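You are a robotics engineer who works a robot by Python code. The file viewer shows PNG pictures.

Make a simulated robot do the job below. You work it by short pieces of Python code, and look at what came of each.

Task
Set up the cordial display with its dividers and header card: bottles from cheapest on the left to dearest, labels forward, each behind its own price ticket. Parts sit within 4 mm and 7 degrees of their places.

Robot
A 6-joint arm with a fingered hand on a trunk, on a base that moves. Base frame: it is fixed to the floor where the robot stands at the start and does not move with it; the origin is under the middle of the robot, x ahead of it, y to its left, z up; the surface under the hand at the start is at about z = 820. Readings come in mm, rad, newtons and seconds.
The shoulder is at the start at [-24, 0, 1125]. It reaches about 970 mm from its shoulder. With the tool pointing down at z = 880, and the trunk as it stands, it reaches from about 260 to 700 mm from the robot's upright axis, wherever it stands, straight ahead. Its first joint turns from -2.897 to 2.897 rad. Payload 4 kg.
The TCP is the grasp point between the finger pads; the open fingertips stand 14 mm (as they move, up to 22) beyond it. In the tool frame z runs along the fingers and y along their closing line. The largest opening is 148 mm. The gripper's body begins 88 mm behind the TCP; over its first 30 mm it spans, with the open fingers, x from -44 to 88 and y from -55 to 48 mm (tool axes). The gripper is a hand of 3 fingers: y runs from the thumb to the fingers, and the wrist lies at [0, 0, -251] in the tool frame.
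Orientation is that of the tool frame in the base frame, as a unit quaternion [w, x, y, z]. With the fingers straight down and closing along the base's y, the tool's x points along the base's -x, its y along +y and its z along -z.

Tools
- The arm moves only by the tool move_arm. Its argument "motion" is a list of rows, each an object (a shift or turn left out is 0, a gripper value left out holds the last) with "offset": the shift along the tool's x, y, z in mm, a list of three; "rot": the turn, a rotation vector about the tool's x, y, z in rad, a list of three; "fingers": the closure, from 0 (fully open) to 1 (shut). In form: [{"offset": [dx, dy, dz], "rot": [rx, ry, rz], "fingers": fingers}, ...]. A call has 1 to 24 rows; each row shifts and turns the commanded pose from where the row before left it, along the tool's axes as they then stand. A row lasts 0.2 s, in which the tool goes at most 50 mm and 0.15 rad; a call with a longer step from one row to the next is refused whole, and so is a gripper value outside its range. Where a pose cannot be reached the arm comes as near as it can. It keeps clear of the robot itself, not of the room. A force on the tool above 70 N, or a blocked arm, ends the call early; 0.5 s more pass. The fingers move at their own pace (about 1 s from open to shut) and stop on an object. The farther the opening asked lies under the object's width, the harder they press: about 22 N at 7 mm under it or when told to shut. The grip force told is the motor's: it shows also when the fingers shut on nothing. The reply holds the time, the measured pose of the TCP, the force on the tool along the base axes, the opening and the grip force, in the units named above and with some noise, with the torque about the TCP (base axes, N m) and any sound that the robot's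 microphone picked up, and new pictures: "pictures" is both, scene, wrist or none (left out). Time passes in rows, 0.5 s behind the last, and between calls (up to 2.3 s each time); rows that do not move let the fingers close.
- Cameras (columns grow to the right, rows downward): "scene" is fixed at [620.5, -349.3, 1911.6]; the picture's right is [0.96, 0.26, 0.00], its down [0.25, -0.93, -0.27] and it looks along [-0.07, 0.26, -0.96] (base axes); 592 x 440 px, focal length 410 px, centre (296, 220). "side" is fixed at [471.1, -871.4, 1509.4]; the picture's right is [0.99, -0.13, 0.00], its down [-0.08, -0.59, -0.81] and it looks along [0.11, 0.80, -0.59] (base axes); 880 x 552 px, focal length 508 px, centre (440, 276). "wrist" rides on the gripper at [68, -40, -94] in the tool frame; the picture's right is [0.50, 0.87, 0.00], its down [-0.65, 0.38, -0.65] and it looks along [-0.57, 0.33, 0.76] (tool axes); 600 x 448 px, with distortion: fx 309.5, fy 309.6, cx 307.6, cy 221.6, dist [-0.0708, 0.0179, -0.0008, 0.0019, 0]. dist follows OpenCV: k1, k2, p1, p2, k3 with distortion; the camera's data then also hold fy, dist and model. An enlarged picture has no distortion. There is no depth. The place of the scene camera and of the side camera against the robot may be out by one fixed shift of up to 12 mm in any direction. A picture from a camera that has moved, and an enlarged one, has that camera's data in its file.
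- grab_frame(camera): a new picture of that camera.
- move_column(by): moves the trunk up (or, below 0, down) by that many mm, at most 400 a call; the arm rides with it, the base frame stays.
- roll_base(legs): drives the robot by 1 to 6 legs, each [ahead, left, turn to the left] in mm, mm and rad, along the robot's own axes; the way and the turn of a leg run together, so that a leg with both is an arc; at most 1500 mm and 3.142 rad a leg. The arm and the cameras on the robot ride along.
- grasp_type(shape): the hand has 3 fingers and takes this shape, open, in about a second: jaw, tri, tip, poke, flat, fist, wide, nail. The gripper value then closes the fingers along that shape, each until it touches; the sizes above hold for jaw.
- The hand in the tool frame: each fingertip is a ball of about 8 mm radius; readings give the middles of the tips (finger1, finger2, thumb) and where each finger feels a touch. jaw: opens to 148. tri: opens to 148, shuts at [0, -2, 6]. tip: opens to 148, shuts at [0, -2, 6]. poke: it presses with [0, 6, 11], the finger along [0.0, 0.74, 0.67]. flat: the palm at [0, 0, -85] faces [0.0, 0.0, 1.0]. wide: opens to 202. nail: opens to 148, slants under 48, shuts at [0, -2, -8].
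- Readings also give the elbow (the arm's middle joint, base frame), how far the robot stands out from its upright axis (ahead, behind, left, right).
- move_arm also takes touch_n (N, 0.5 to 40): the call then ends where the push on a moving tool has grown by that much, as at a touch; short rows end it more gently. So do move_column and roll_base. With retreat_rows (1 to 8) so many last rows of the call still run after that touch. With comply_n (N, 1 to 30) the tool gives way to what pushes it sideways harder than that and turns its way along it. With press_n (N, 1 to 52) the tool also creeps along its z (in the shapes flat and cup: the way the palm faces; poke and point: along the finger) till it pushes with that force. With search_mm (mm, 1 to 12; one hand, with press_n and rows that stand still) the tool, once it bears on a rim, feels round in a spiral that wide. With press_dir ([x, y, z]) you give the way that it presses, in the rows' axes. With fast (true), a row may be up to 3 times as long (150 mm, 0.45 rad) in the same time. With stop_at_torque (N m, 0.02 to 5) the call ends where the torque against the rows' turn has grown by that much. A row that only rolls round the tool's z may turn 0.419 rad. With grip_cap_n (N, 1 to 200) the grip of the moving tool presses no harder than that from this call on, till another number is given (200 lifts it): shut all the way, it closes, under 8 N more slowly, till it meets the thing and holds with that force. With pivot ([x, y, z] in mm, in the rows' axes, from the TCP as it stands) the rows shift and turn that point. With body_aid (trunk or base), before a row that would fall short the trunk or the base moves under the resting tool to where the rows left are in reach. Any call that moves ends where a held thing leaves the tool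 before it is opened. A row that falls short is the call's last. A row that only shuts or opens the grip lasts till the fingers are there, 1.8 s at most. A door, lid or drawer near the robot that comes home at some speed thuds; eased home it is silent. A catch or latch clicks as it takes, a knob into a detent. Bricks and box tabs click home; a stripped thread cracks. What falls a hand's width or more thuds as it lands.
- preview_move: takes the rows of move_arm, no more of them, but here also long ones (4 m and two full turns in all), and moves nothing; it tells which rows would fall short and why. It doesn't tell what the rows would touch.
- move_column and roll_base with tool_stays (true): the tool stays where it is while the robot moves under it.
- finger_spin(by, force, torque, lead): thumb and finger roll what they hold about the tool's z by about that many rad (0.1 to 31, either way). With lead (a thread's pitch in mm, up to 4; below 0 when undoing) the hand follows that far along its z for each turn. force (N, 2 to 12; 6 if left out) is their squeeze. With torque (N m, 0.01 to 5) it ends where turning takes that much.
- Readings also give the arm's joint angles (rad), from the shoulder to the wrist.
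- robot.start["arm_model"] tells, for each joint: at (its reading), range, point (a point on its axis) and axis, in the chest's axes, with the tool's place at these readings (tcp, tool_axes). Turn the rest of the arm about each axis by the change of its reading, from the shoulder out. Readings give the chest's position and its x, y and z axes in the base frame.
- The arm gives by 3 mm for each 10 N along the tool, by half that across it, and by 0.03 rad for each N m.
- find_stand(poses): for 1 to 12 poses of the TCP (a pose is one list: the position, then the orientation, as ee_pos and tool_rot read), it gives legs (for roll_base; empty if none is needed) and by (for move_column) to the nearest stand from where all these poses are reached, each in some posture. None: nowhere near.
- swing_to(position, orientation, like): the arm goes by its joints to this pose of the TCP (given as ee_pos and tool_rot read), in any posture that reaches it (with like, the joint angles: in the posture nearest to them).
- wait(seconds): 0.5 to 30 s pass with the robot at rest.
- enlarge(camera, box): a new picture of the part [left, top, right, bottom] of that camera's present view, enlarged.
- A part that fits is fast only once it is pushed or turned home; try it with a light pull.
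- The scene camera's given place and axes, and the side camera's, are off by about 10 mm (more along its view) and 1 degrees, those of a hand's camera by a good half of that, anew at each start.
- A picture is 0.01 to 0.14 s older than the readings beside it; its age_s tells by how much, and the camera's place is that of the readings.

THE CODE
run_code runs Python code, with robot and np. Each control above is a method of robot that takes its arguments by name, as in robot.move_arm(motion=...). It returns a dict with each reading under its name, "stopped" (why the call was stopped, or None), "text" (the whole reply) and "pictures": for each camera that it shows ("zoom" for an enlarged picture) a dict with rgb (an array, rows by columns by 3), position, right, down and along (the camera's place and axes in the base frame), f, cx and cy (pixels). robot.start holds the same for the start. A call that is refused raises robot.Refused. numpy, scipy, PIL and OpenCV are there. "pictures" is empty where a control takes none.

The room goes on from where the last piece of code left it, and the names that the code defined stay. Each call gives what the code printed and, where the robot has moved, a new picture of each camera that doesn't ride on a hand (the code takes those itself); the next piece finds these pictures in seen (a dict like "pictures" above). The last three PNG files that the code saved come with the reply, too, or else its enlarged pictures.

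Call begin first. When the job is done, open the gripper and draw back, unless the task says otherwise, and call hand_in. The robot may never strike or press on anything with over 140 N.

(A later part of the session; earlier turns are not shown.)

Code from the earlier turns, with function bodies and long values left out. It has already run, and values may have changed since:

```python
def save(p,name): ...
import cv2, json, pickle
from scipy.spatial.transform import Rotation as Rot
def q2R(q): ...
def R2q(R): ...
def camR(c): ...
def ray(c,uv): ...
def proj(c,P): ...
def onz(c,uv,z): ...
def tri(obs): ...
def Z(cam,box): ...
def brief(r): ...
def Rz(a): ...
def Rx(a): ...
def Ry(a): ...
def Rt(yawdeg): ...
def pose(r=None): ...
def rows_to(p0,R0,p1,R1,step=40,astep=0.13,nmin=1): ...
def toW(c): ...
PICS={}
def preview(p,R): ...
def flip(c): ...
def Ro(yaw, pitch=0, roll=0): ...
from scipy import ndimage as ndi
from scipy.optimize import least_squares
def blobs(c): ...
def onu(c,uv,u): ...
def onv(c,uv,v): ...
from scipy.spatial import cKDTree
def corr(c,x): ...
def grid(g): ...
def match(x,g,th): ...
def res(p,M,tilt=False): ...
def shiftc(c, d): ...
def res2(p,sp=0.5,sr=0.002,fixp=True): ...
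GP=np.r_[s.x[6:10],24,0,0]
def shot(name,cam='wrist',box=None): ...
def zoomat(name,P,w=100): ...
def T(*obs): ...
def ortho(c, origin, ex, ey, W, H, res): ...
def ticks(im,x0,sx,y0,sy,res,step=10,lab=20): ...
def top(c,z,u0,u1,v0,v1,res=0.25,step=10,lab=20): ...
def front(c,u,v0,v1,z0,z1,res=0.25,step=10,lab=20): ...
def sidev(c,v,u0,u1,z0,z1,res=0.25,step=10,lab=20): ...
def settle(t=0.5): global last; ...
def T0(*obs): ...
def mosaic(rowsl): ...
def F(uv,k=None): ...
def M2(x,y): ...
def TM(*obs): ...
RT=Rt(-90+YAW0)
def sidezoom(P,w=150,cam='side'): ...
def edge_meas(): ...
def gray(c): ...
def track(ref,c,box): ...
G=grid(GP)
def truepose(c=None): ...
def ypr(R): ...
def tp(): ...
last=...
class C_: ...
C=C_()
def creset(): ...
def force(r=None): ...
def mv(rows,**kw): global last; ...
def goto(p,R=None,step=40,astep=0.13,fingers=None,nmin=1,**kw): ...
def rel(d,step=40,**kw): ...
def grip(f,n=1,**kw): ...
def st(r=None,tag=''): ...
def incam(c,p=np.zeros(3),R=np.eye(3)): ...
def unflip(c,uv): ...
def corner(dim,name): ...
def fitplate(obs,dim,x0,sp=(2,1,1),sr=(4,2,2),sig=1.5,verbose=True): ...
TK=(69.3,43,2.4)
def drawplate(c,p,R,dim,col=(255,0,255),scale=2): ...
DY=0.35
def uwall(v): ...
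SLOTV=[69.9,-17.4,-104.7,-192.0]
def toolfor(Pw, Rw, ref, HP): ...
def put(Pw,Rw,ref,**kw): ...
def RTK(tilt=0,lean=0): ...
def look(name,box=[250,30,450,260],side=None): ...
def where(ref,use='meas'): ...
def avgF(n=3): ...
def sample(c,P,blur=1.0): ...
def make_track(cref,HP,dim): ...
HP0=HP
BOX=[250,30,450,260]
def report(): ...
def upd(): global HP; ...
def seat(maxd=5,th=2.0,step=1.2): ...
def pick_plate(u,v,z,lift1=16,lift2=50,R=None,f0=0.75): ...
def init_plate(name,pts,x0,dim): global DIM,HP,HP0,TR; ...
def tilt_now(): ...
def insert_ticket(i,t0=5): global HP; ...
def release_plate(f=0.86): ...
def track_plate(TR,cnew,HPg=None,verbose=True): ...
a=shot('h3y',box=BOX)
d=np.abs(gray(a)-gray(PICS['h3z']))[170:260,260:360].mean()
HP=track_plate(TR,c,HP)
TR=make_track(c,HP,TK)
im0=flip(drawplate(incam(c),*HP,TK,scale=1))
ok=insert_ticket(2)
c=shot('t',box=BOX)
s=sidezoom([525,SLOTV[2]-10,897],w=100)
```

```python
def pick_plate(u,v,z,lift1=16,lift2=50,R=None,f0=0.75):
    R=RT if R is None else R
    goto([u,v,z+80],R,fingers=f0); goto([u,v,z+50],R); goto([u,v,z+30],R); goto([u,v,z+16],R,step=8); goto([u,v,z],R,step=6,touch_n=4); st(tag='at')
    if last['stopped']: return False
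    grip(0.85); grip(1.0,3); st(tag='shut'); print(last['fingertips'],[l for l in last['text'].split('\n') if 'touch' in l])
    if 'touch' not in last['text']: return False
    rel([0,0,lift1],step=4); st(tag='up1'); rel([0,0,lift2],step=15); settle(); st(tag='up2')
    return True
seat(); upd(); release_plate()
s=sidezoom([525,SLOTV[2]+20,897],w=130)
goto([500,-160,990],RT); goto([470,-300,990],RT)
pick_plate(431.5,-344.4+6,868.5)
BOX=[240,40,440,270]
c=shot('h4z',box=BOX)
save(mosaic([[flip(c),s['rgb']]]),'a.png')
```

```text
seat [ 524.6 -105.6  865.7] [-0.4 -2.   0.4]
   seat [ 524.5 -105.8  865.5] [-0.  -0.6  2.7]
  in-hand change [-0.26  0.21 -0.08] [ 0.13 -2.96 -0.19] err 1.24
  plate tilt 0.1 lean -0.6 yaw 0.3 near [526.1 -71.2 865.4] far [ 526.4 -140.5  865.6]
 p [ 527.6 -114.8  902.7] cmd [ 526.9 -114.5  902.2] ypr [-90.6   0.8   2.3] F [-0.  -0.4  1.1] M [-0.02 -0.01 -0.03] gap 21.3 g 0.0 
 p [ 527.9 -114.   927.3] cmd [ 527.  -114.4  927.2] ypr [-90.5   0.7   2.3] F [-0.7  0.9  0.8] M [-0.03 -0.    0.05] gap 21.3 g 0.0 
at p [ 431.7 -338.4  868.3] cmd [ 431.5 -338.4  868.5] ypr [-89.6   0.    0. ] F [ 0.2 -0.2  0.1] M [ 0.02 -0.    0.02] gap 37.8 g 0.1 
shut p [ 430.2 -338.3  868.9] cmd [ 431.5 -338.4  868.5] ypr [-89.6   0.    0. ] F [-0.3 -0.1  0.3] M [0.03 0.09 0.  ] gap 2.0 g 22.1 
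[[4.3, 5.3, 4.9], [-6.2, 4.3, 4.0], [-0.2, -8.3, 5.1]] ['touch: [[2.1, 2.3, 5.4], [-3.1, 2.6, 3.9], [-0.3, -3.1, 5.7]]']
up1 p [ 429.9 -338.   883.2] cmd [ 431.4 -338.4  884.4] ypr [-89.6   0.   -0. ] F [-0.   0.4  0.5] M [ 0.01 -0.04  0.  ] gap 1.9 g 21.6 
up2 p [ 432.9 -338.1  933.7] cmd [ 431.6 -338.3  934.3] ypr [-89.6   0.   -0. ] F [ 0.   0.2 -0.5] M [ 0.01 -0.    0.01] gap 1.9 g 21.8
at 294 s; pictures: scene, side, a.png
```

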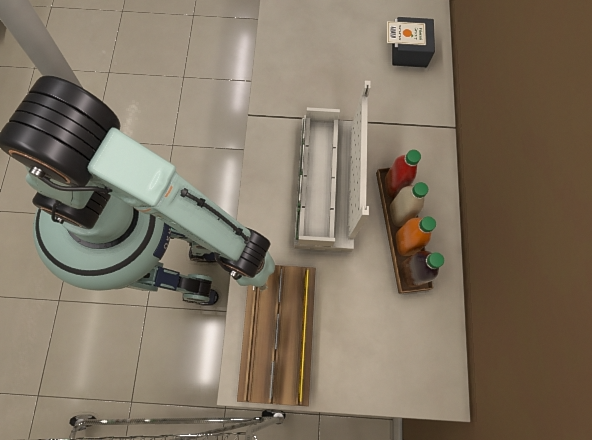

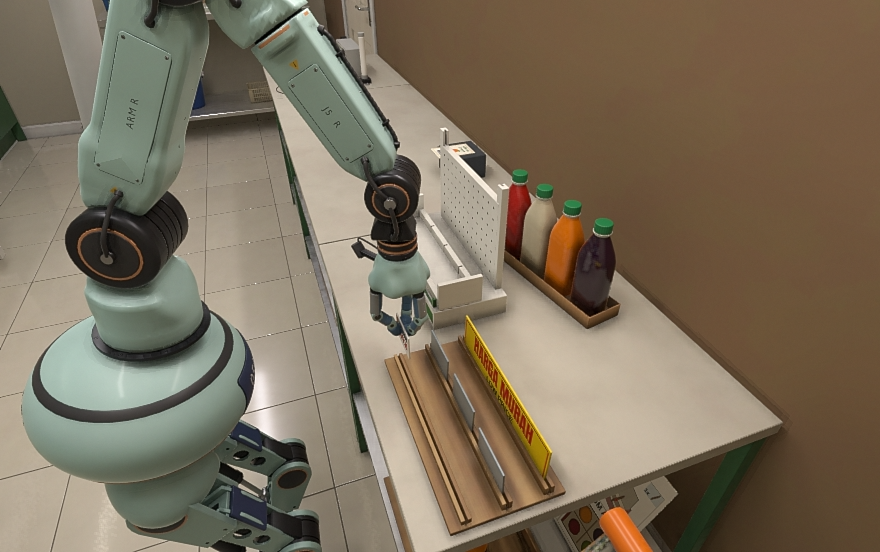

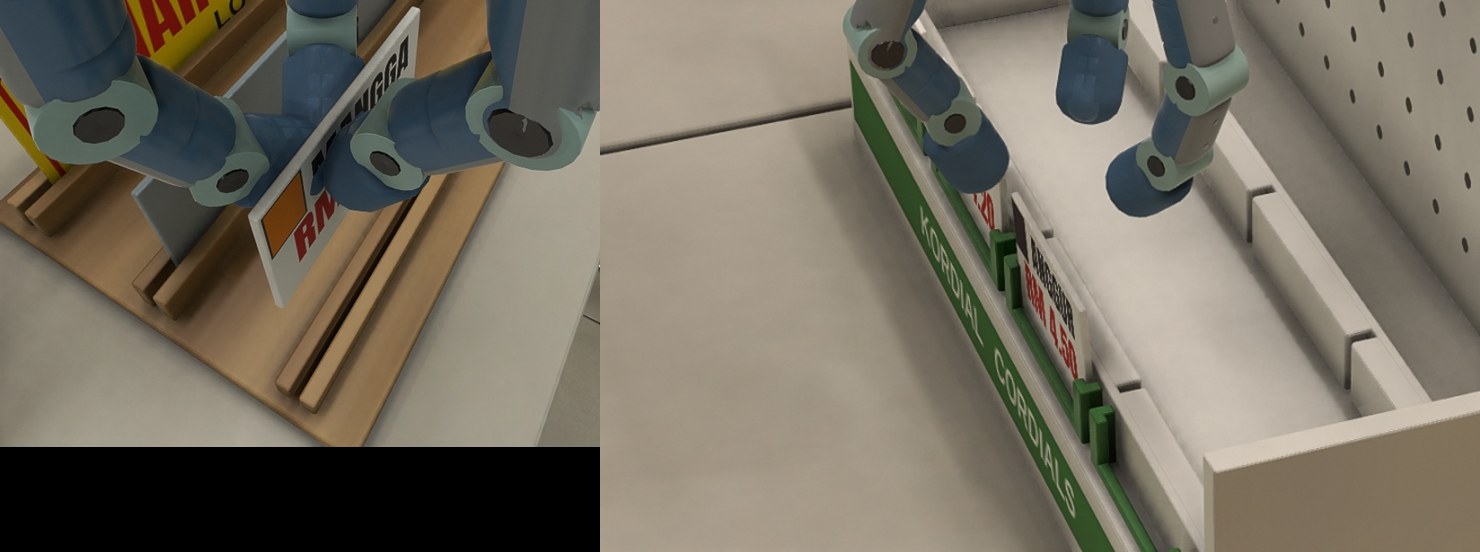

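```python
init_plate('h4z',dict(NTf=(259,220),NTb=(248,213),NBf=(283,307),FTf=(420,9),FTb=(412,6)),[-6,-2,38.3,0,0,0],TK)
ok=insert_ticket(3); print(ok)
c=shot('t',box=BOX); s=sidezoom([525,SLOTV[3]-10,897],w=100)
save(mosaic([[flip(drawplate(incam(c),*HP,TK,scale=1)),s['rgb']]]),'a.png')
```

```text
pos [-6.64 -1.09 37.45] rot [ 0.2   0.3  -0.06] sd [0.46 0.44 0.56] [0.59 0.4  0.3 ] res [ 0.5  0.7 -0.4 -0.8 -0.2  0.3 -0.2 -0.3  0.2 -0.3]
  in-hand change [-0.01  0.29 -0.03] [-1.1  -0.09  0.18] err 0.37
  plate tilt 5.1 lean -1.1 yaw 0.2 near [ 525.3 -164.9  890.7] far [ 525.5 -233.9  896.9]
A [0.2 0.2 0.3]
B [ 525.9 -165.5  880.1] [-0.3  0.  -0.4]
B [ 528.2 -165.3  881.4] [-1.4  0.1  0.5]
C -5 [ 528.2 -161.7  879.9] [-0.7 -0.3  0.2]
C -2.2 [ 528.  -159.9  880. ] [-1.2 -0.4 -0.1]
C -0.4 [ 528.9 -158.9  878.7] [-1.2 -1.7  0.6]
  in-hand change [-0.24  0.38  0.13] [ 0.9  -2.13 -0.13] err 0.36
  plate tilt 7.0 lean 2.0 yaw 0.6 near [ 527.8 -160.1  877.7] far [ 528.7 -228.9  886.2]
D 3 [-0.4 -1.4 -0.4]
  in-hand change [-0.25  0.45  0.31] [ 0.3  -3.92 -0.44] err 0.39
  plate tilt 4.8 lean -0.6 yaw 0.6 near [ 527.5 -159.7  877.7] far [ 528.3 -228.7  883.5]
D 0.5 [-0.6 -3.5  0.7]
  in-hand change [-0.43  0.5   0.31] [ 0.17 -5.97 -0.35] err 0.41
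  plate tilt 2.5 lean -0.1 yaw 0.2 near [ 527.  -159.5  877.6] far [ 527.3 -228.7  880.6]
E 875 [-0.3 -4.5  1.4]
  in-hand change [-0.6   0.58  0.34] [-0.15 -6.03  0.05] err 0.52
  plate tilt 0.1 lean -0.3 yaw -0.1 near [ 527.3 -159.3  874. ] far [ 527.3 -228.6  874.1]
E 870 [-0.1 -4.7  1. ]
  in-hand change [-0.71  0.66  0.51] [-0.45 -6.3   0.44] err 0.63
  plate tilt 0.3 lean -0.3 yaw -0.1 near [ 527.6 -159.1  870.2] far [ 527.5 -228.4  870.5]
STOPPED stopped in row 4: the force on the tool changed by as much as was asked; the commanded pose now lies on the row's line, as far along as the tool got
F [ 0.2 -4.1  0. ]
True
at 322 s; pictures: scene, side, a.png
```

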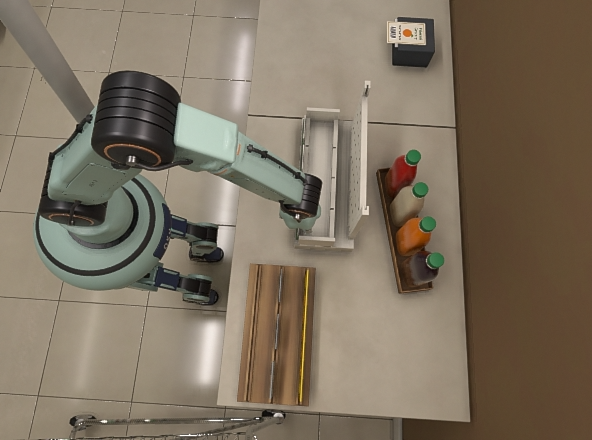

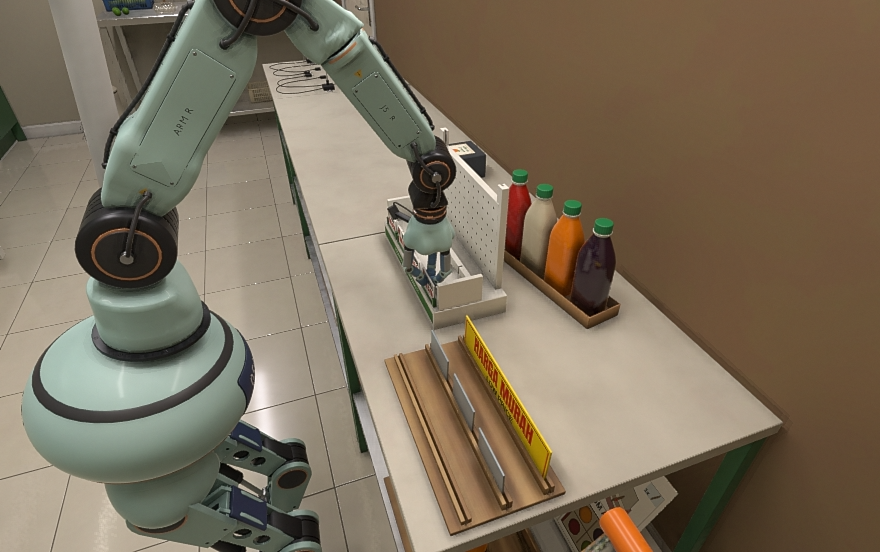

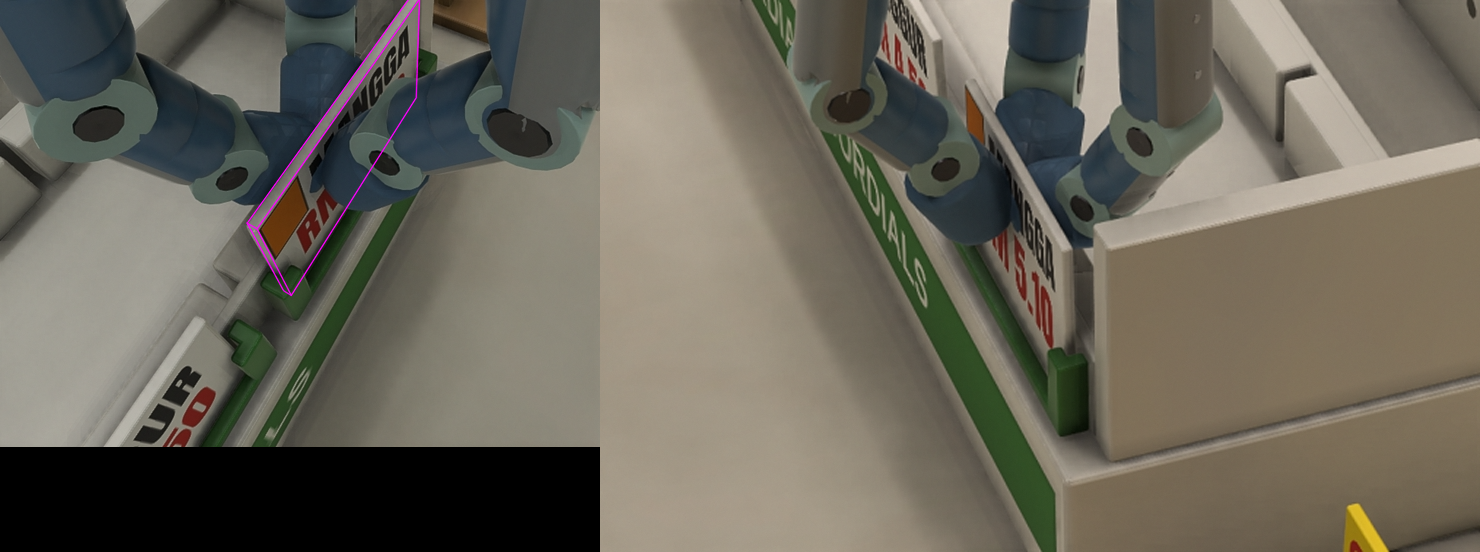

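```python
rel([0,-1.8,0]); print(avgF()); seat(); upd(); release_plate(0.88)
goto([500,-160,990],RT)
goto([450,-61,975],Rt(-30),fingers=0.0); goto([440,-61,965],Rt(-30)); settle()
c=shot('v1'); c1=shot('v1z',box=[130,100,500,376])
RDV=Rt(DY)
goto([545,-61,985],RDV); goto([572,-61,975],RDV,fingers=0.6); settle(1); st()
c2=shot('v2'); c3=shot('v2z',box=[200,60,480,269])
save(mosaic([[flip(c),flip(c1)],[flip(c2),flip(c3)]]),'a.png')
```

```text
[ 0.  -1.2 -0.2]
   seat [ 525.1 -194.5  865.3] [ 0.1 -0.7  1. ]
   seat [ 525.1 -194.5  865. ] [0.2 0.3 5.2]
  in-hand change [-0.69  0.88  0.66] [-1.04 -6.65  0.58] err 0.82
  plate tilt 0.6 lean -0.7 yaw -0.1 near [ 526.9 -160.   864.6] far [ 526.7 -229.3  865.2]
 p [ 525.3 -187.5  903.1] cmd [ 525.7 -188.1  901.9] ypr [-89.5   0.1   5.8] F [-0.2  0.1  0.5] M [-0.02 -0.02 -0.01] gap 17.4 g 0.0 
 p [ 526.4 -188.2  927.1] cmd [ 525.9 -188.1  927. ] ypr [-89.6   0.2   5.9] F [-0.1 -0.5  0.3] M [ 0.01 -0.01  0.04] gap 17.5 g 0.1 
 p [572.1 -61.9 975.8] cmd [572.1 -61.2 975.2] ypr [ 0.4 -0.   0. ] F [-0.2 -0.2  0. ] M [ 0.02 -0.01 -0.02] gap 65.4 g 2.3
at 337 s; pictures: scene, side, a.png
```

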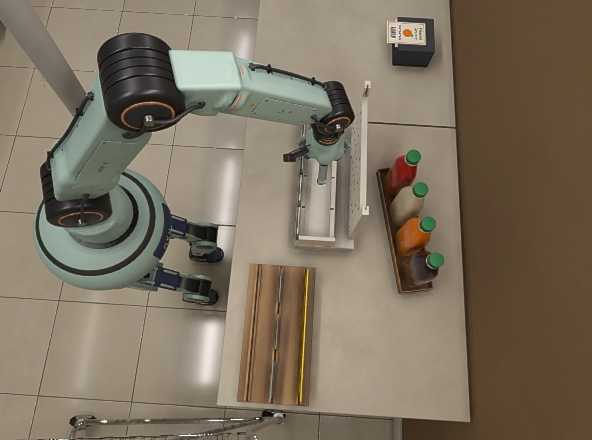

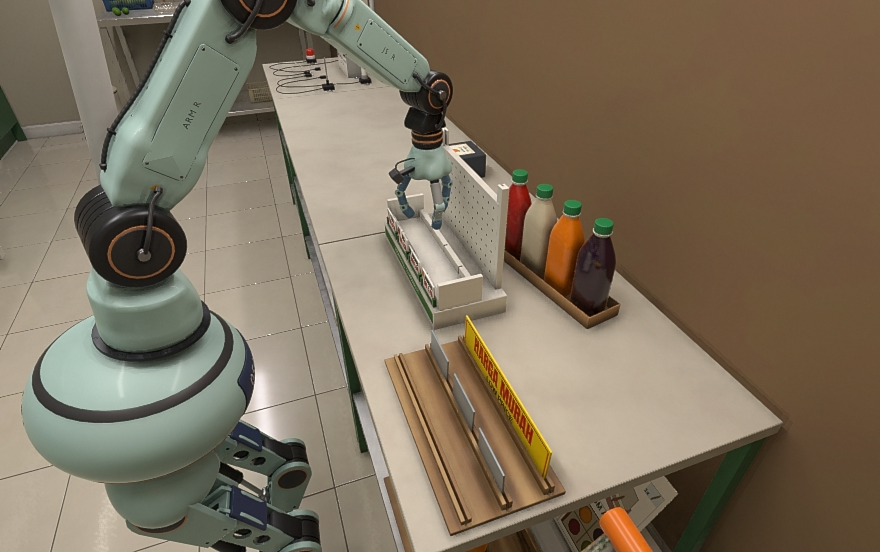

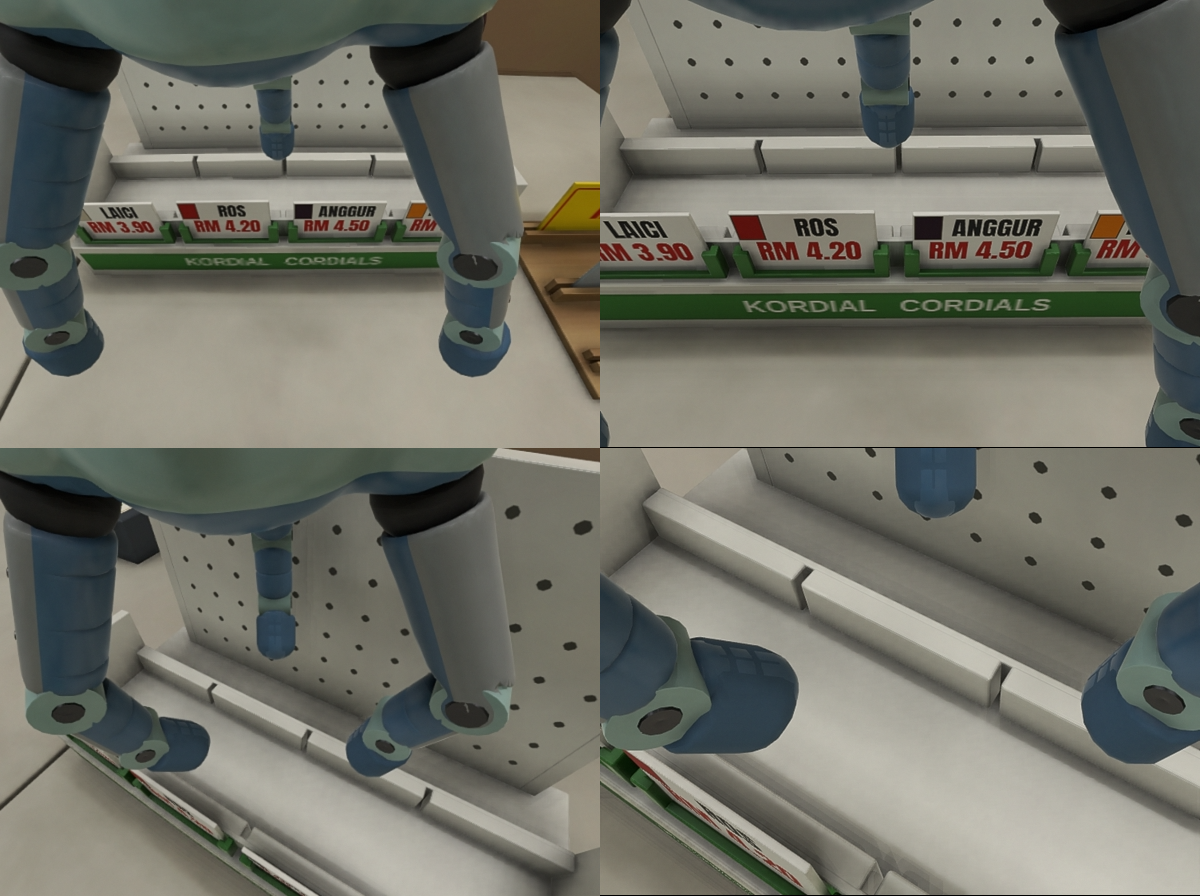

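```python
save(mosaic([[top(PICS['v2z'],887,520,625,-110,50,0.15,2,10)]]),'b.png')
goto([530,-100,1000],RDV,fingers=0.75); goto([490,-300,1000],RT)
pick_plate(490.7,-357,873.5,lift1=20,lift2=60)
DV_=(81.3,58,2.4); DIM=DV_
goto([500,-300,1030],RT); goto([520,-150,1030],RDV)
NV=[26.0,-61.8,-149.6]
goto([572,NV[0]+1.5,1000],RDV); goto([572,NV[0]+1.5,960],RDV); settle(); st()
BOX=[230,30,470,290]
c=shot('e1z',box=BOX); c0=shot('e1')
save(mosaic([[flip(c0),flip(c)]]),'a.png')
```

```text
at p [ 490.4 -357.7  874. ] cmd [ 490.7 -357.1  873.6] ypr [-89.6   0.    0. ] F [0.4 0.2 0. ] M [-0.01 -0.01  0.01] gap 36.5 g 0.1 
shut p [ 490.4 -357.7  873.9] cmd [ 490.7 -357.1  873.6] ypr [-89.6   0.    0. ] F [0.2 0.1 0.1] M [-0.03 -0.01  0.  ] gap 5.4 g 22.2 
[[5.2, 4.6, 3.8], [-4.3, 4.4, 5.4], [-0.4, -8.7, 4.9]] ['touch: [-, -, [-0.4, -4.8, 4.7]]']
up1 p [ 490.2 -355.2  895.2] cmd [ 490.6 -356.9  893.7] ypr [-89.6   0.    0. ] F [-0.3 -0.5 -0.9] M [-0.01 -0.02 -0.01] gap 5.4 g 22.1 
up2 p [ 490.4 -357.1  953.8] cmd [ 490.6 -356.9  953.8] ypr [-89.6   0.    0. ] F [-0.2 -0.2 -0.4] M [-0.02 -0.01 -0.02] gap 5.4 g 22.2 
 p [573.1  27.9 960.2] cmd [572.3  27.6 960. ] ypr [ 0.4 -0.  -0. ] F [-0.1  0.  -0.2] M [-0.   -0.02  0.01] gap 5.4 g 22.3
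at 358 s; pictures: scene, side, b.png, a.png
```

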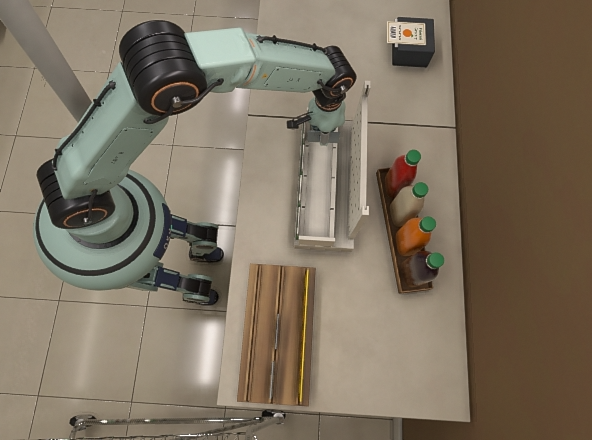

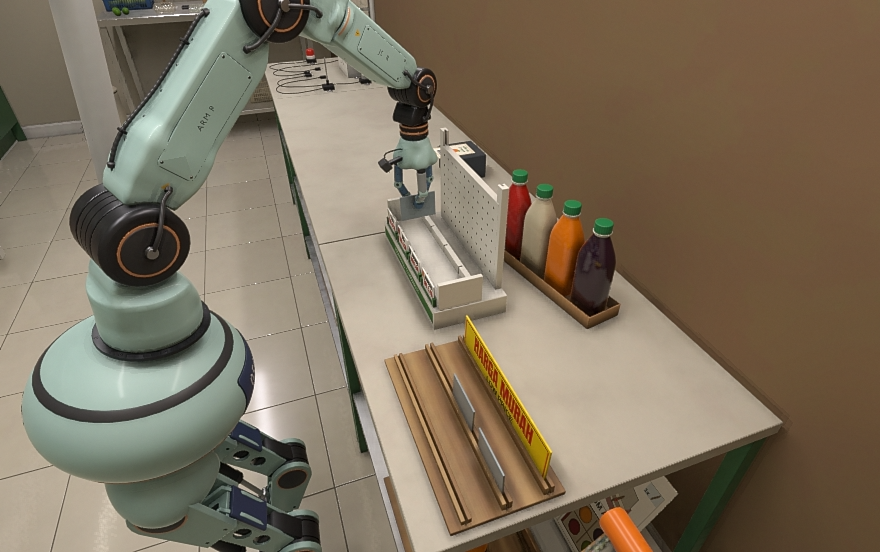

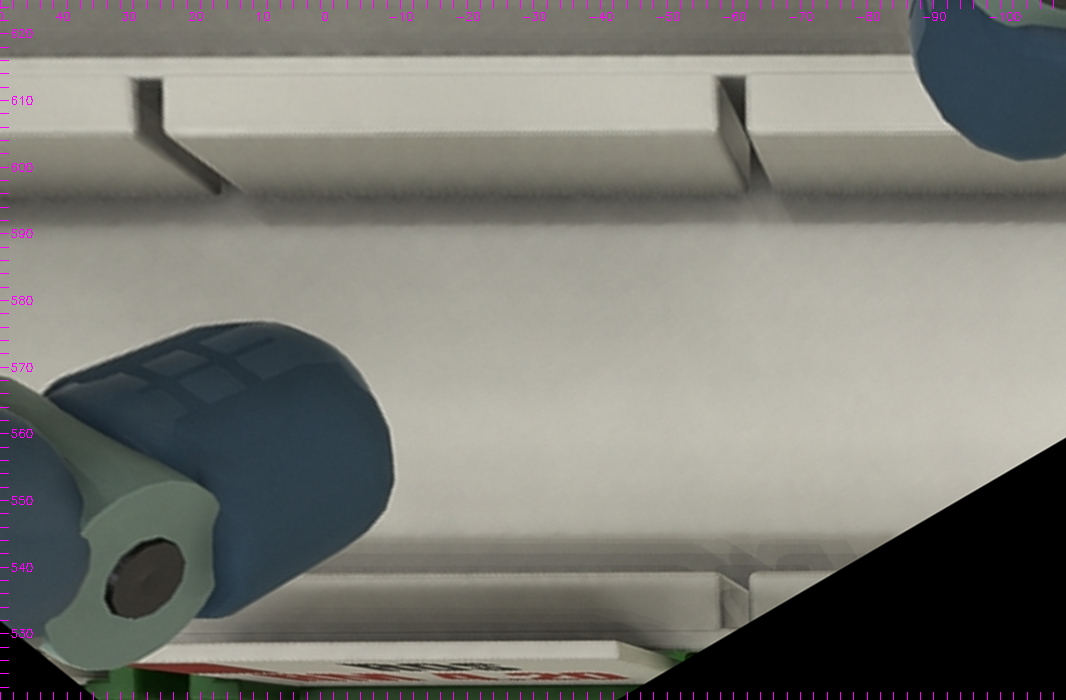

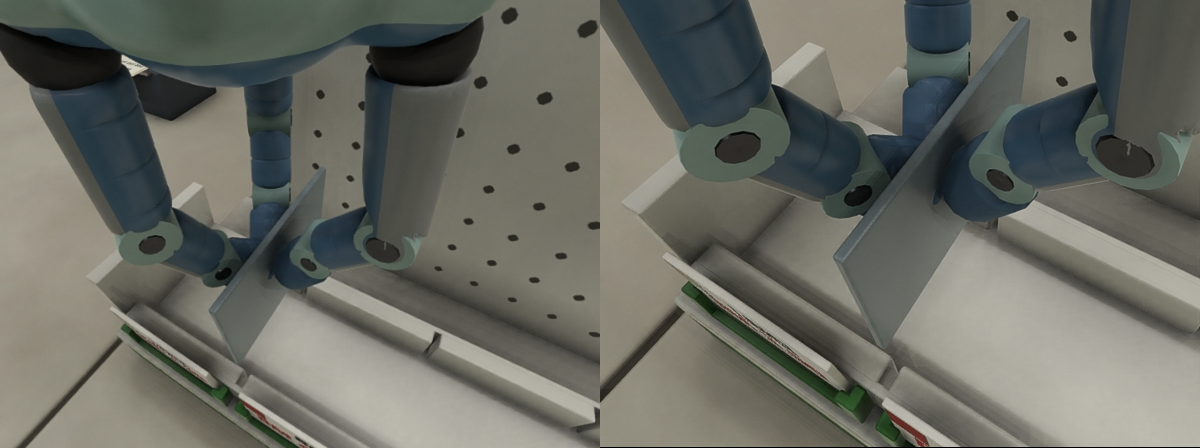

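```python
def blobs2(c):
    g=c['rgb'].astype(float).mean(2)
    bg=ndi.median_filter(g[::2,::2],size=17); bg=cv2.resize(bg,(g.shape[1],g.shape[0]))
    d=(bg-g)/np.maximum(bg,1)
    lab,n=ndi.label((d>0.3)&(bg>70))
    out=[]
    for i,s in enumerate(ndi.find_objects(lab)):
        m=lab[s]==i+1; a=m.sum(); h,w=m.shape
        if a<3 or a>260 or max(h,w)>20 or max(h,w)>2.4*min(h,w): continue
        y0,y1,x0,x1=s[0].start-2,s[0].stop+2,s[1].start-2,s[1].stop+2
        if y0<1 or x0<1 or y1>446 or x1>598: continue
        ring=np.r_[g[y0-1,x0:x1],g[y1,x0:x1],g[y0:y1,x0-1],g[y0:y1,x1]]
        if ring.std()>7: continue
        W=np.clip(np.median(ring)-g[y0:y1,x0:x1]-5,0,None)
        if W.sum()<=0: continue
        yy,xx=np.mgrid[y0:y1,x0:x1]
        out.append([(W*xx).sum()/W.sum(),(W*yy).sum()/W.sum()])
    return np.array(out)
def locate(c=None,verbose=True):
    c=c or shot('_p'); b=blobs2(c)
    p0=pose()[0]; R0=C.R
    cc=incam(c,p0,R0)
    P=np.array([onu(cc,x,GP[0]) for x in b]); d,i=cKDTree(G).query(P); ok=d<7
    def f(x):
        cx=incam(c,p0+x[:3],Rot.from_rotvec(x[3:]).as_matrix()@R0)
        return np.r_[(proj(cx,G[i[ok]])-b[ok]).ravel()/0.25,x[:3]/2,x[3:]/0.002]
    s=least_squares(f,np.zeros(6),loss='soft_l1',f_scale=1.5,x_scale=[1,1,1,.005,.005,.005])
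    if verbose: print('  locate n',ok.sum(),'true-meas',s.x[:3].round(2),'true-cmd',(p0+s.x[:3]-C.p).round(2),'rot',np.degrees(s.x[3:]).round(2),'rms',(np.sqrt(np.mean(s.fun[:-6]**2))*.25).round(2))
    return p0+s.x[:3],Rot.from_rotvec(s.x[3:]).as_matrix()@R0
HP=fitplate([('e1z',k,uv) for k,uv in dict(NTb=(234,256),NTf=(244,262),NBf=(287,349),FTf=(430,19),FTb=(422,16)).items()],DV_,np.array([0.5,-2,44.5,0,0,0]),sp=(2,3,1.2),sr=(5,1.5,0.6))
pt,Rt_=locate(PICS['e1'])
cc=incam(PICS['e1z'],pt,Rt_)
save(mosaic([[top(cc,887,520,625,-80,50,0.15,2,10),flip(drawplate(incam(PICS['e1z']),*HP,DV_,scale=2))]]),'a.png')
```

```text
pos [-2.05 -1.96 44.17] rot [-0.37 -1.28 -0.08] sd [0.43 0.47 0.5 ] [0.48 0.34 0.28] res [-0.1  0.   0.1  0.2  0.3 -0.5  0.1  0.  -0.1 -0.2]
  locate n 25 true-meas [-0.36 -1.26  1.5 ] true-cmd [ 0.51 -0.97  1.74] rot [-0.35 -0.2  -0.09] rms 0.33
at 358 s; pictures: none, as the robot has not moved
```

View /workdir/runs/start0/a.png

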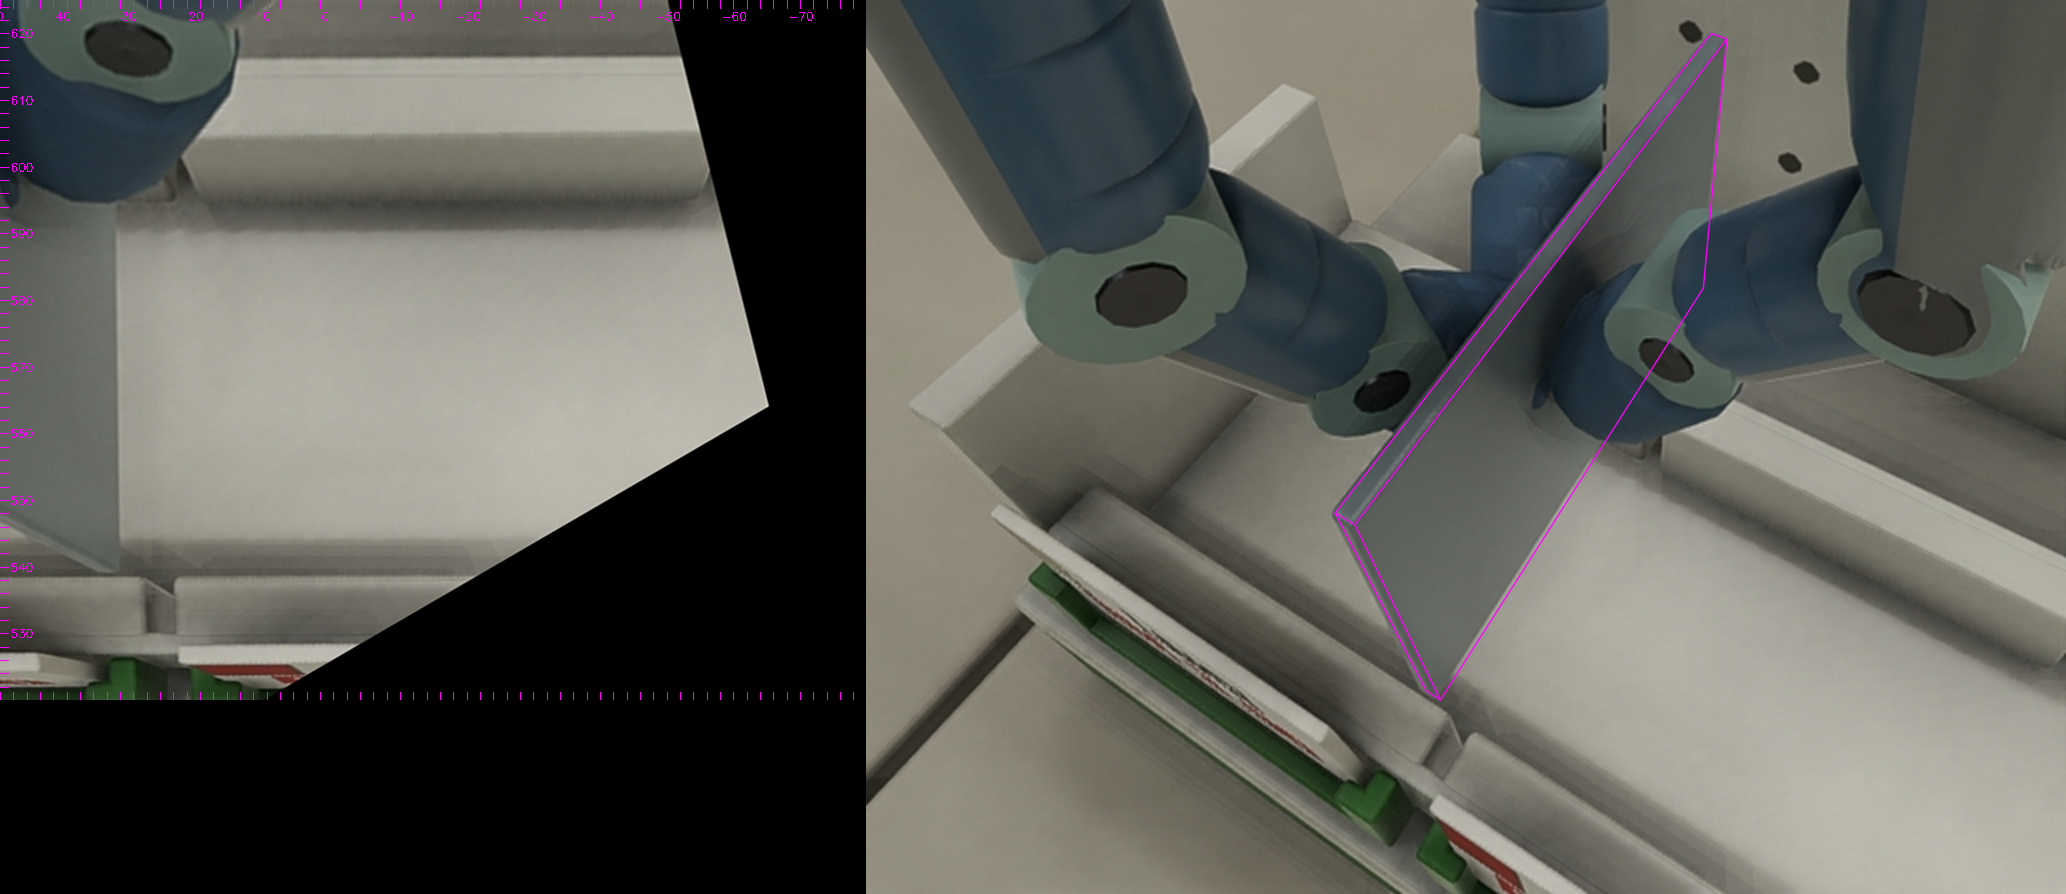

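```python
def edge_track(cnew,HPg,dim,edges,verbose=True,HPr=None):
    c=incam(cnew); p0,R0=HPr or HP0; piv=np.array([0,-2,6.])
    def pose_(x):
        Rd=Rot.from_rotvec(x[3:]).as_matrix(); return piv+Rd@(p0-piv)+x[:3],Rd@R0
    x=np.zeros(6); Rd=HPg[1]@R0.T; x[3:]=Rot.from_matrix(Rd).as_rotvec(); x[:3]=HPg[0]-piv-Rd@(p0-piv)
    im=cv2.GaussianBlur(c['rgb'].astype(np.float32),(0,0),0.8)
    P=[];Dv=[]
    for a,b,t0,t1,n in edges:
        A,B_=corner(dim,a),corner(dim,b)
        for t in np.linspace(t0,t1,n): P.append(A+t*(B_-A)); Dv.append((B_-A)/np.linalg.norm(B_-A))
    P=np.array(P);Dv=np.array(Dv)
    for rng in [22,12,6,4]:
        p,R=pose_(x); uv=proj(c,p+P@R.T); tn=proj(c,p+(P+0.2*Dv)@R.T)-uv; tn/=np.linalg.norm(tn,axis=1)[:,None]
        nn=np.c_[-tn[:,1],tn[:,0]]; cen=proj(c,p+R@np.array([0,0,-dim[1]/2]))[0]
        nn*=np.sign(((uv-cen)*nn).sum(1))[:,None]
        s_=np.arange(-rng,rng+.01,0.5); Q=uv[:,None]+s_[None,:,None]*nn[:,None]
        I=np.stack([ndi.map_coordinates(im[...,k],[Q[...,1],Q[...,0]],order=1,mode='nearest') for k in range(3)],-1)
        chroma=(I[...,0]-I[...,2])/(I.sum(-1)/3+10)   # rises going from the grey-blue plate to the warm white stand
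        gm=np.gradient(chroma,axis=1)*np.exp(-0.5*(s_/(rng*0.9))**2)
        j=gm.argmax(1); w=gm.max(1)>0.006; tgt=uv+s_[j][:,None]*nn; xs=x.copy()
        def f(dx):
            p,R=pose_(xs+dx); xx=xs+dx
            return np.r_[(((proj(c,p+P@R.T)-tgt)*nn).sum(1))[w]/0.8,xx[:3]/np.array([.5,.2,.5]),xx[3:]/np.radians([3,8,2])]
        s=least_squares(f,np.zeros(6),loss='cauchy',f_scale=1+rng/6,x_scale=[1,1,1,.03,.03,.03]); x=xs+s.x
    if verbose: print('  in-hand change',x[:3].round(2),np.degrees(x[3:]).round(2),'n',w.sum(),'err',np.median(np.abs(s.fun[:-6])).round(2))
    return pose_(x)
ED=[('NTb','NBb',0.04,0.9,25),('NBf','FBf',0.03,0.5,25),('NTb','FTb',0.01,0.09,8),('NTb','FTb',0.85,0.98,10),('FTf','FBf',0.04,0.4,12),('FTb','FTf',0.3,0.7,3)]
HP0=HP
HP=edge_track(PICS['e1z'],HP,DV_,ED); HP0=HP
def RDI(tilt=0,lean=0): return Rz(np.radians(DY))@Rx(np.radians(lean))@Ry(np.radians(-tilt))@Rt(0)  # tilt>0: front corner low
NB=np.array([DV_[0]/2,0,0]); FB=-NB
def dupd(show=False):
    global HP
    c=shot('t',box=BOX); HP=edge_track(c,HP,DV_,ED); pt,R=locate()
    n=pt+R@(HP[0]+HP[1]@NB); f=pt+R@(HP[0]+HP[1]@FB)
    e=np.degrees(Rot.from_matrix(R@HP[1]@Rt(0).T).as_rotvec())
    print('  near',n.round(1),'far',f.round(1),'tilt %.1f lean %.1f yaw %.1f'%(-e[1],e[0],e[2]))
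    return n,f
NV=[26.0,-61.2,-148.6]
def nu(i): return 530.4-np.radians(DY)*(NV[i]+61)
i=0
print(RDI(6)@NB)
put([nu(i)+4.3,NV[i],900],RDI(6),NB,step=6); n,f=dupd()
put([nu(i)+4.3,NV[i],891],RDI(6),NB,step=3); n,f=dupd()
def dshow(P):
    c=shot('t',box=BOX); s=sidezoom(P,w=100); z=zoomat('tz',[535,P[1],887],100)
    save(mosaic([[flip(drawplate(incam(c),*HP,DIM,scale=1)),flip(z)],[s['rgb']]]),'a.png')
dshow([572,NV[i],895])
```

```text
in-hand change [ 0.22  0.2  -0.58] [-0.76  0.47 -0.19] n 65 err 0.03
[-40.427  -0.247  -4.249]
  in-hand change [0.02 0.   0.01] [ 0.01 -0.05  0.02] n 62 err 0.04
  locate n 22 true-meas [ 1.02 -0.35  1.72] true-cmd [ 0.27 -1.06  0.71] rot [-0.27 -0.01 -0.29] rms 0.24
  near [534.3  24.8 900.5] far [615.1  24.9 909.1] tilt 6.1 lean -0.3 yaw 0.0
  in-hand change [ 0.14 -0.08 -0.19] [-0.01  0.07 -0.08] n 59 err 0.5
  locate n 19 true-meas [ 0.88 -1.93  1.29] true-cmd [ 0.3  -1.28  1.54] rot [-0.27 -0.   -0.25] rms 0.25
  near [534.1  24.6 892.8] far [615.   24.9 901.2] tilt 5.9 lean -0.2 yaw 0.2
at 360 s; pictures: scene, side, a.png
```

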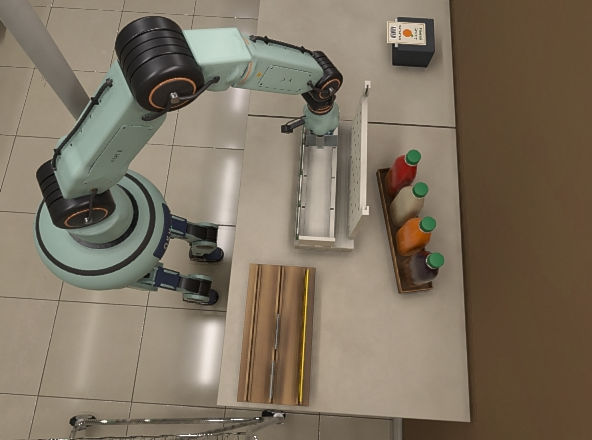

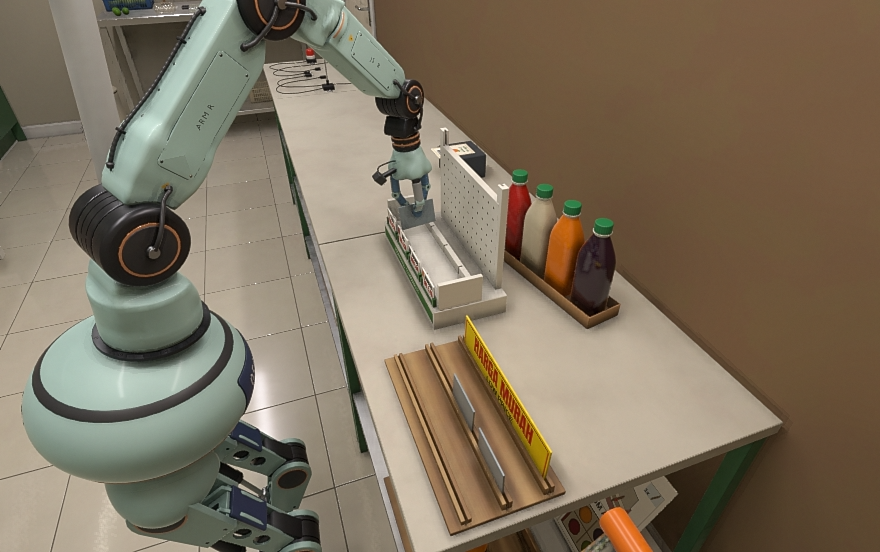

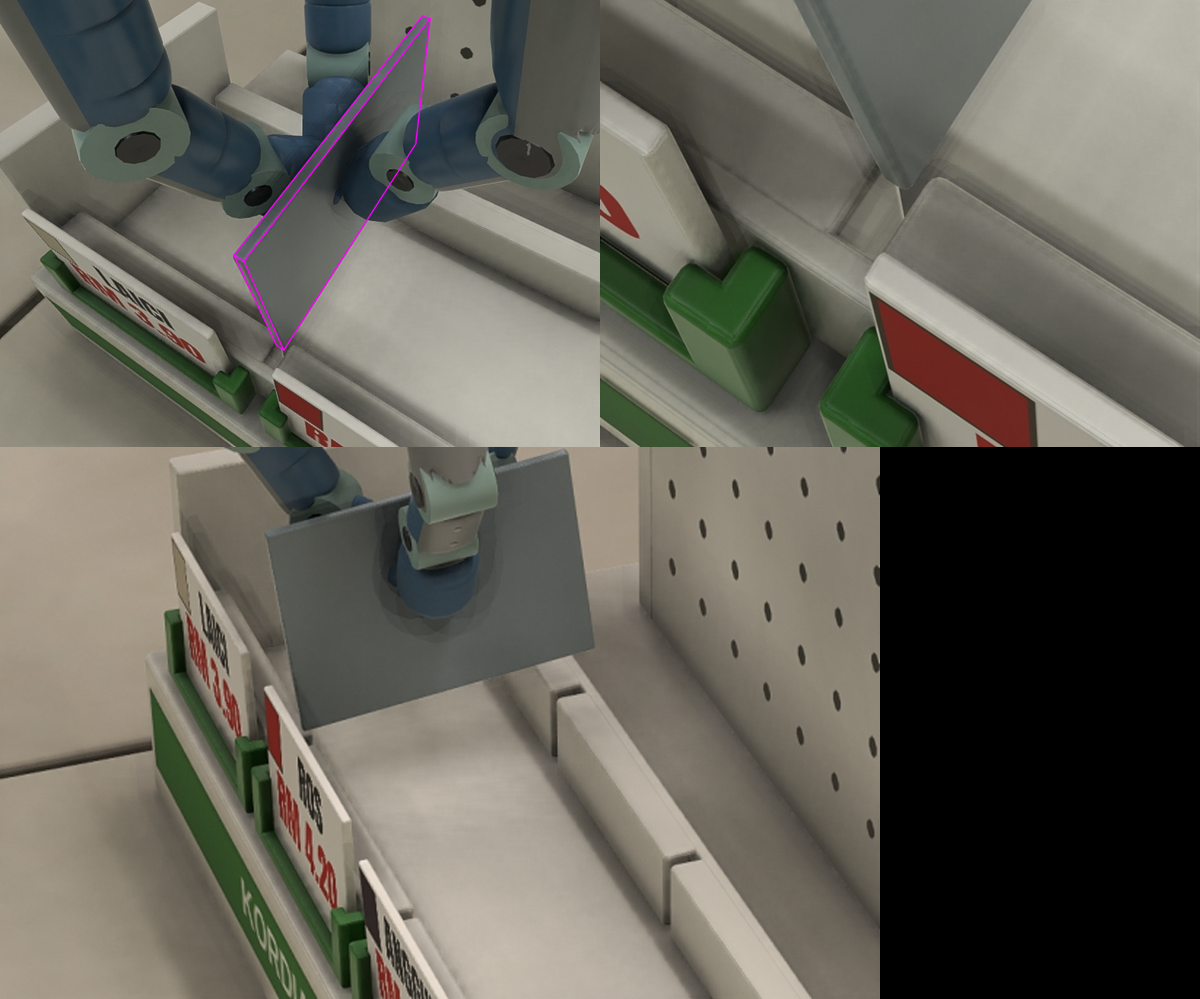

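```python
BIAS=np.array([0.4,-1.1,1.3])
def dput(P,tilt,ref=None,**kw):
    return put(np.array(P,float)-BIAS,RDI(tilt),NB if ref is None else ref,**kw)
dput([nu(i)+4.3,NV[i],889.5],6,step=2); n,f=dupd()
dput([nu(i)+4.3,NV[i],883.5],6,step=1.5,touch_n=4); print(avgF()); n,f=dupd()
dshow([572,NV[i],895])
```

```text
in-hand change [ 0.15 -0.   -0.09] [-0.05 -0.2   0.08] n 60 err 0.58
  locate n 19 true-meas [ 1.17 -0.44  1.71] true-cmd [ 0.89 -1.28  1.86] rot [-0.25  0.05 -0.16] rms 0.26
  near [534.8  25.8 889.9] far [615.6  25.9 898.7] tilt 6.2 lean -0.2 yaw 0.0
[-0.4 -0.   0. ]
  in-hand change [ 0.16 -0.    0.06] [ 0.06 -0.45  0.25] n 56 err 0.05
  locate n 19 true-meas [ 0.47 -0.88  2.74] true-cmd [ 0.07 -1.28  1.05] rot [-0.15 -0.11 -0.24] rms 0.29
  near [534.1  25.8 882.6] far [614.9  25.8 891.7] tilt 6.4 lean -0.2 yaw -0.1
at 362 s; pictures: scene, side, a.png
```

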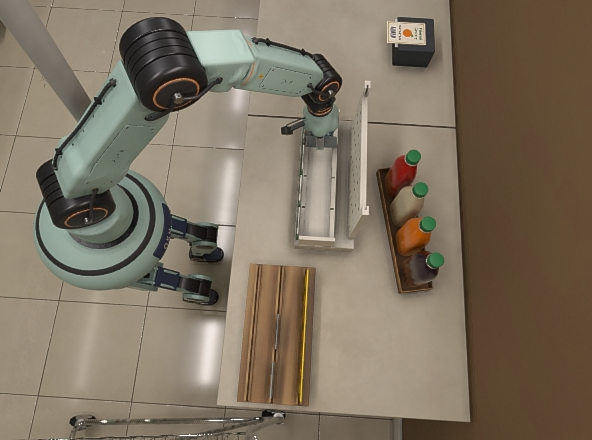

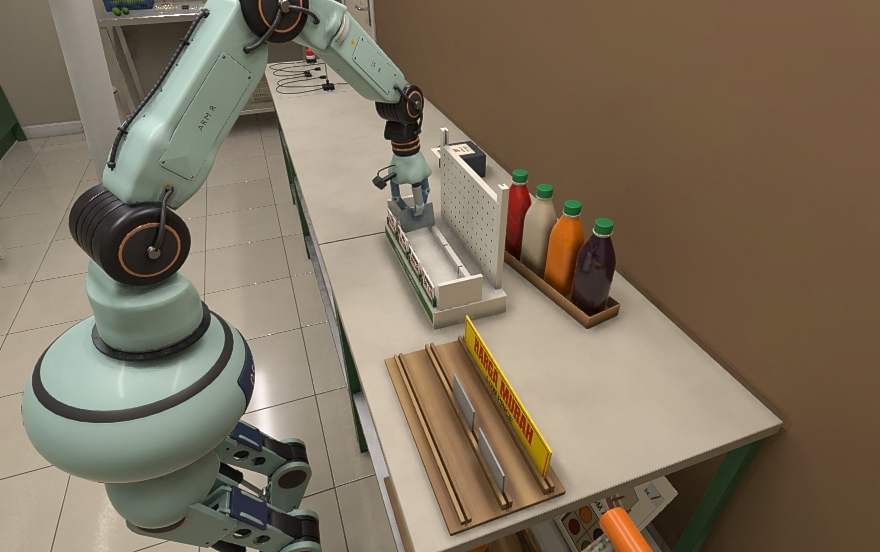

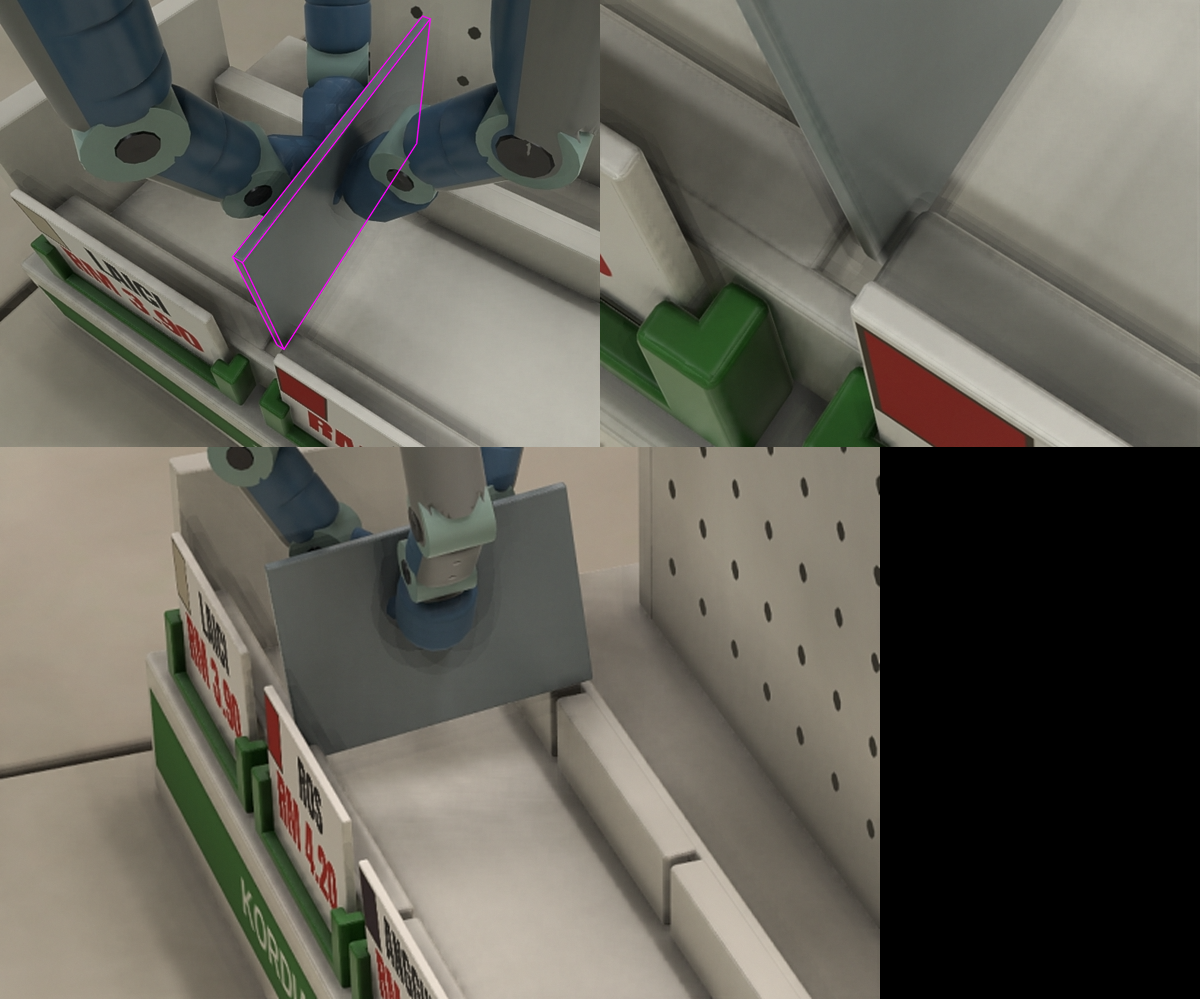

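```python
dput([nu(i)+1.0,NV[i]+0.1,882.5],6,step=1.2,touch_n=4); print(avgF()); n,f=dupd()
dput([nu(i)+0.9,NV[i]+0.2,882],2,step=1.2,astep=0.012,touch_n=4); print(avgF()); n,f=dupd()
dshow([572,NV[i],895])
```

```text
[-0.1 -0.1 -0.2]
  in-hand change [ 0.2  -0.02  0.09] [ 0.11 -0.53  0.32] n 62 err 0.06
  locate n 17 true-meas [-0.04 -0.17  1.65] true-cmd [ 0.57 -1.16  1.2 ] rot [-0.32 -0.01 -0.06] rms 0.26
  near [531.1  25.7 882.3] far [611.9  26.1 890.9] tilt 6.1 lean -0.4 yaw 0.2
[ 0.2  0.2 -0.4]
  in-hand change [0.22 0.01 0.02] [-0.08 -0.64  0.38] n 66 err 0.1
  locate n 17 true-meas [ 0.08 -0.22  1.1 ] true-cmd [ 0.01 -1.43  1.6 ] rot [-0.48 -0.04 -0.04] rms 0.28
  near [530.5  25.5 882.3] far [611.7  25.9 885.4] tilt 2.2 lean -0.3 yaw 0.3
at 366 s; pictures: scene, side, a.png
```

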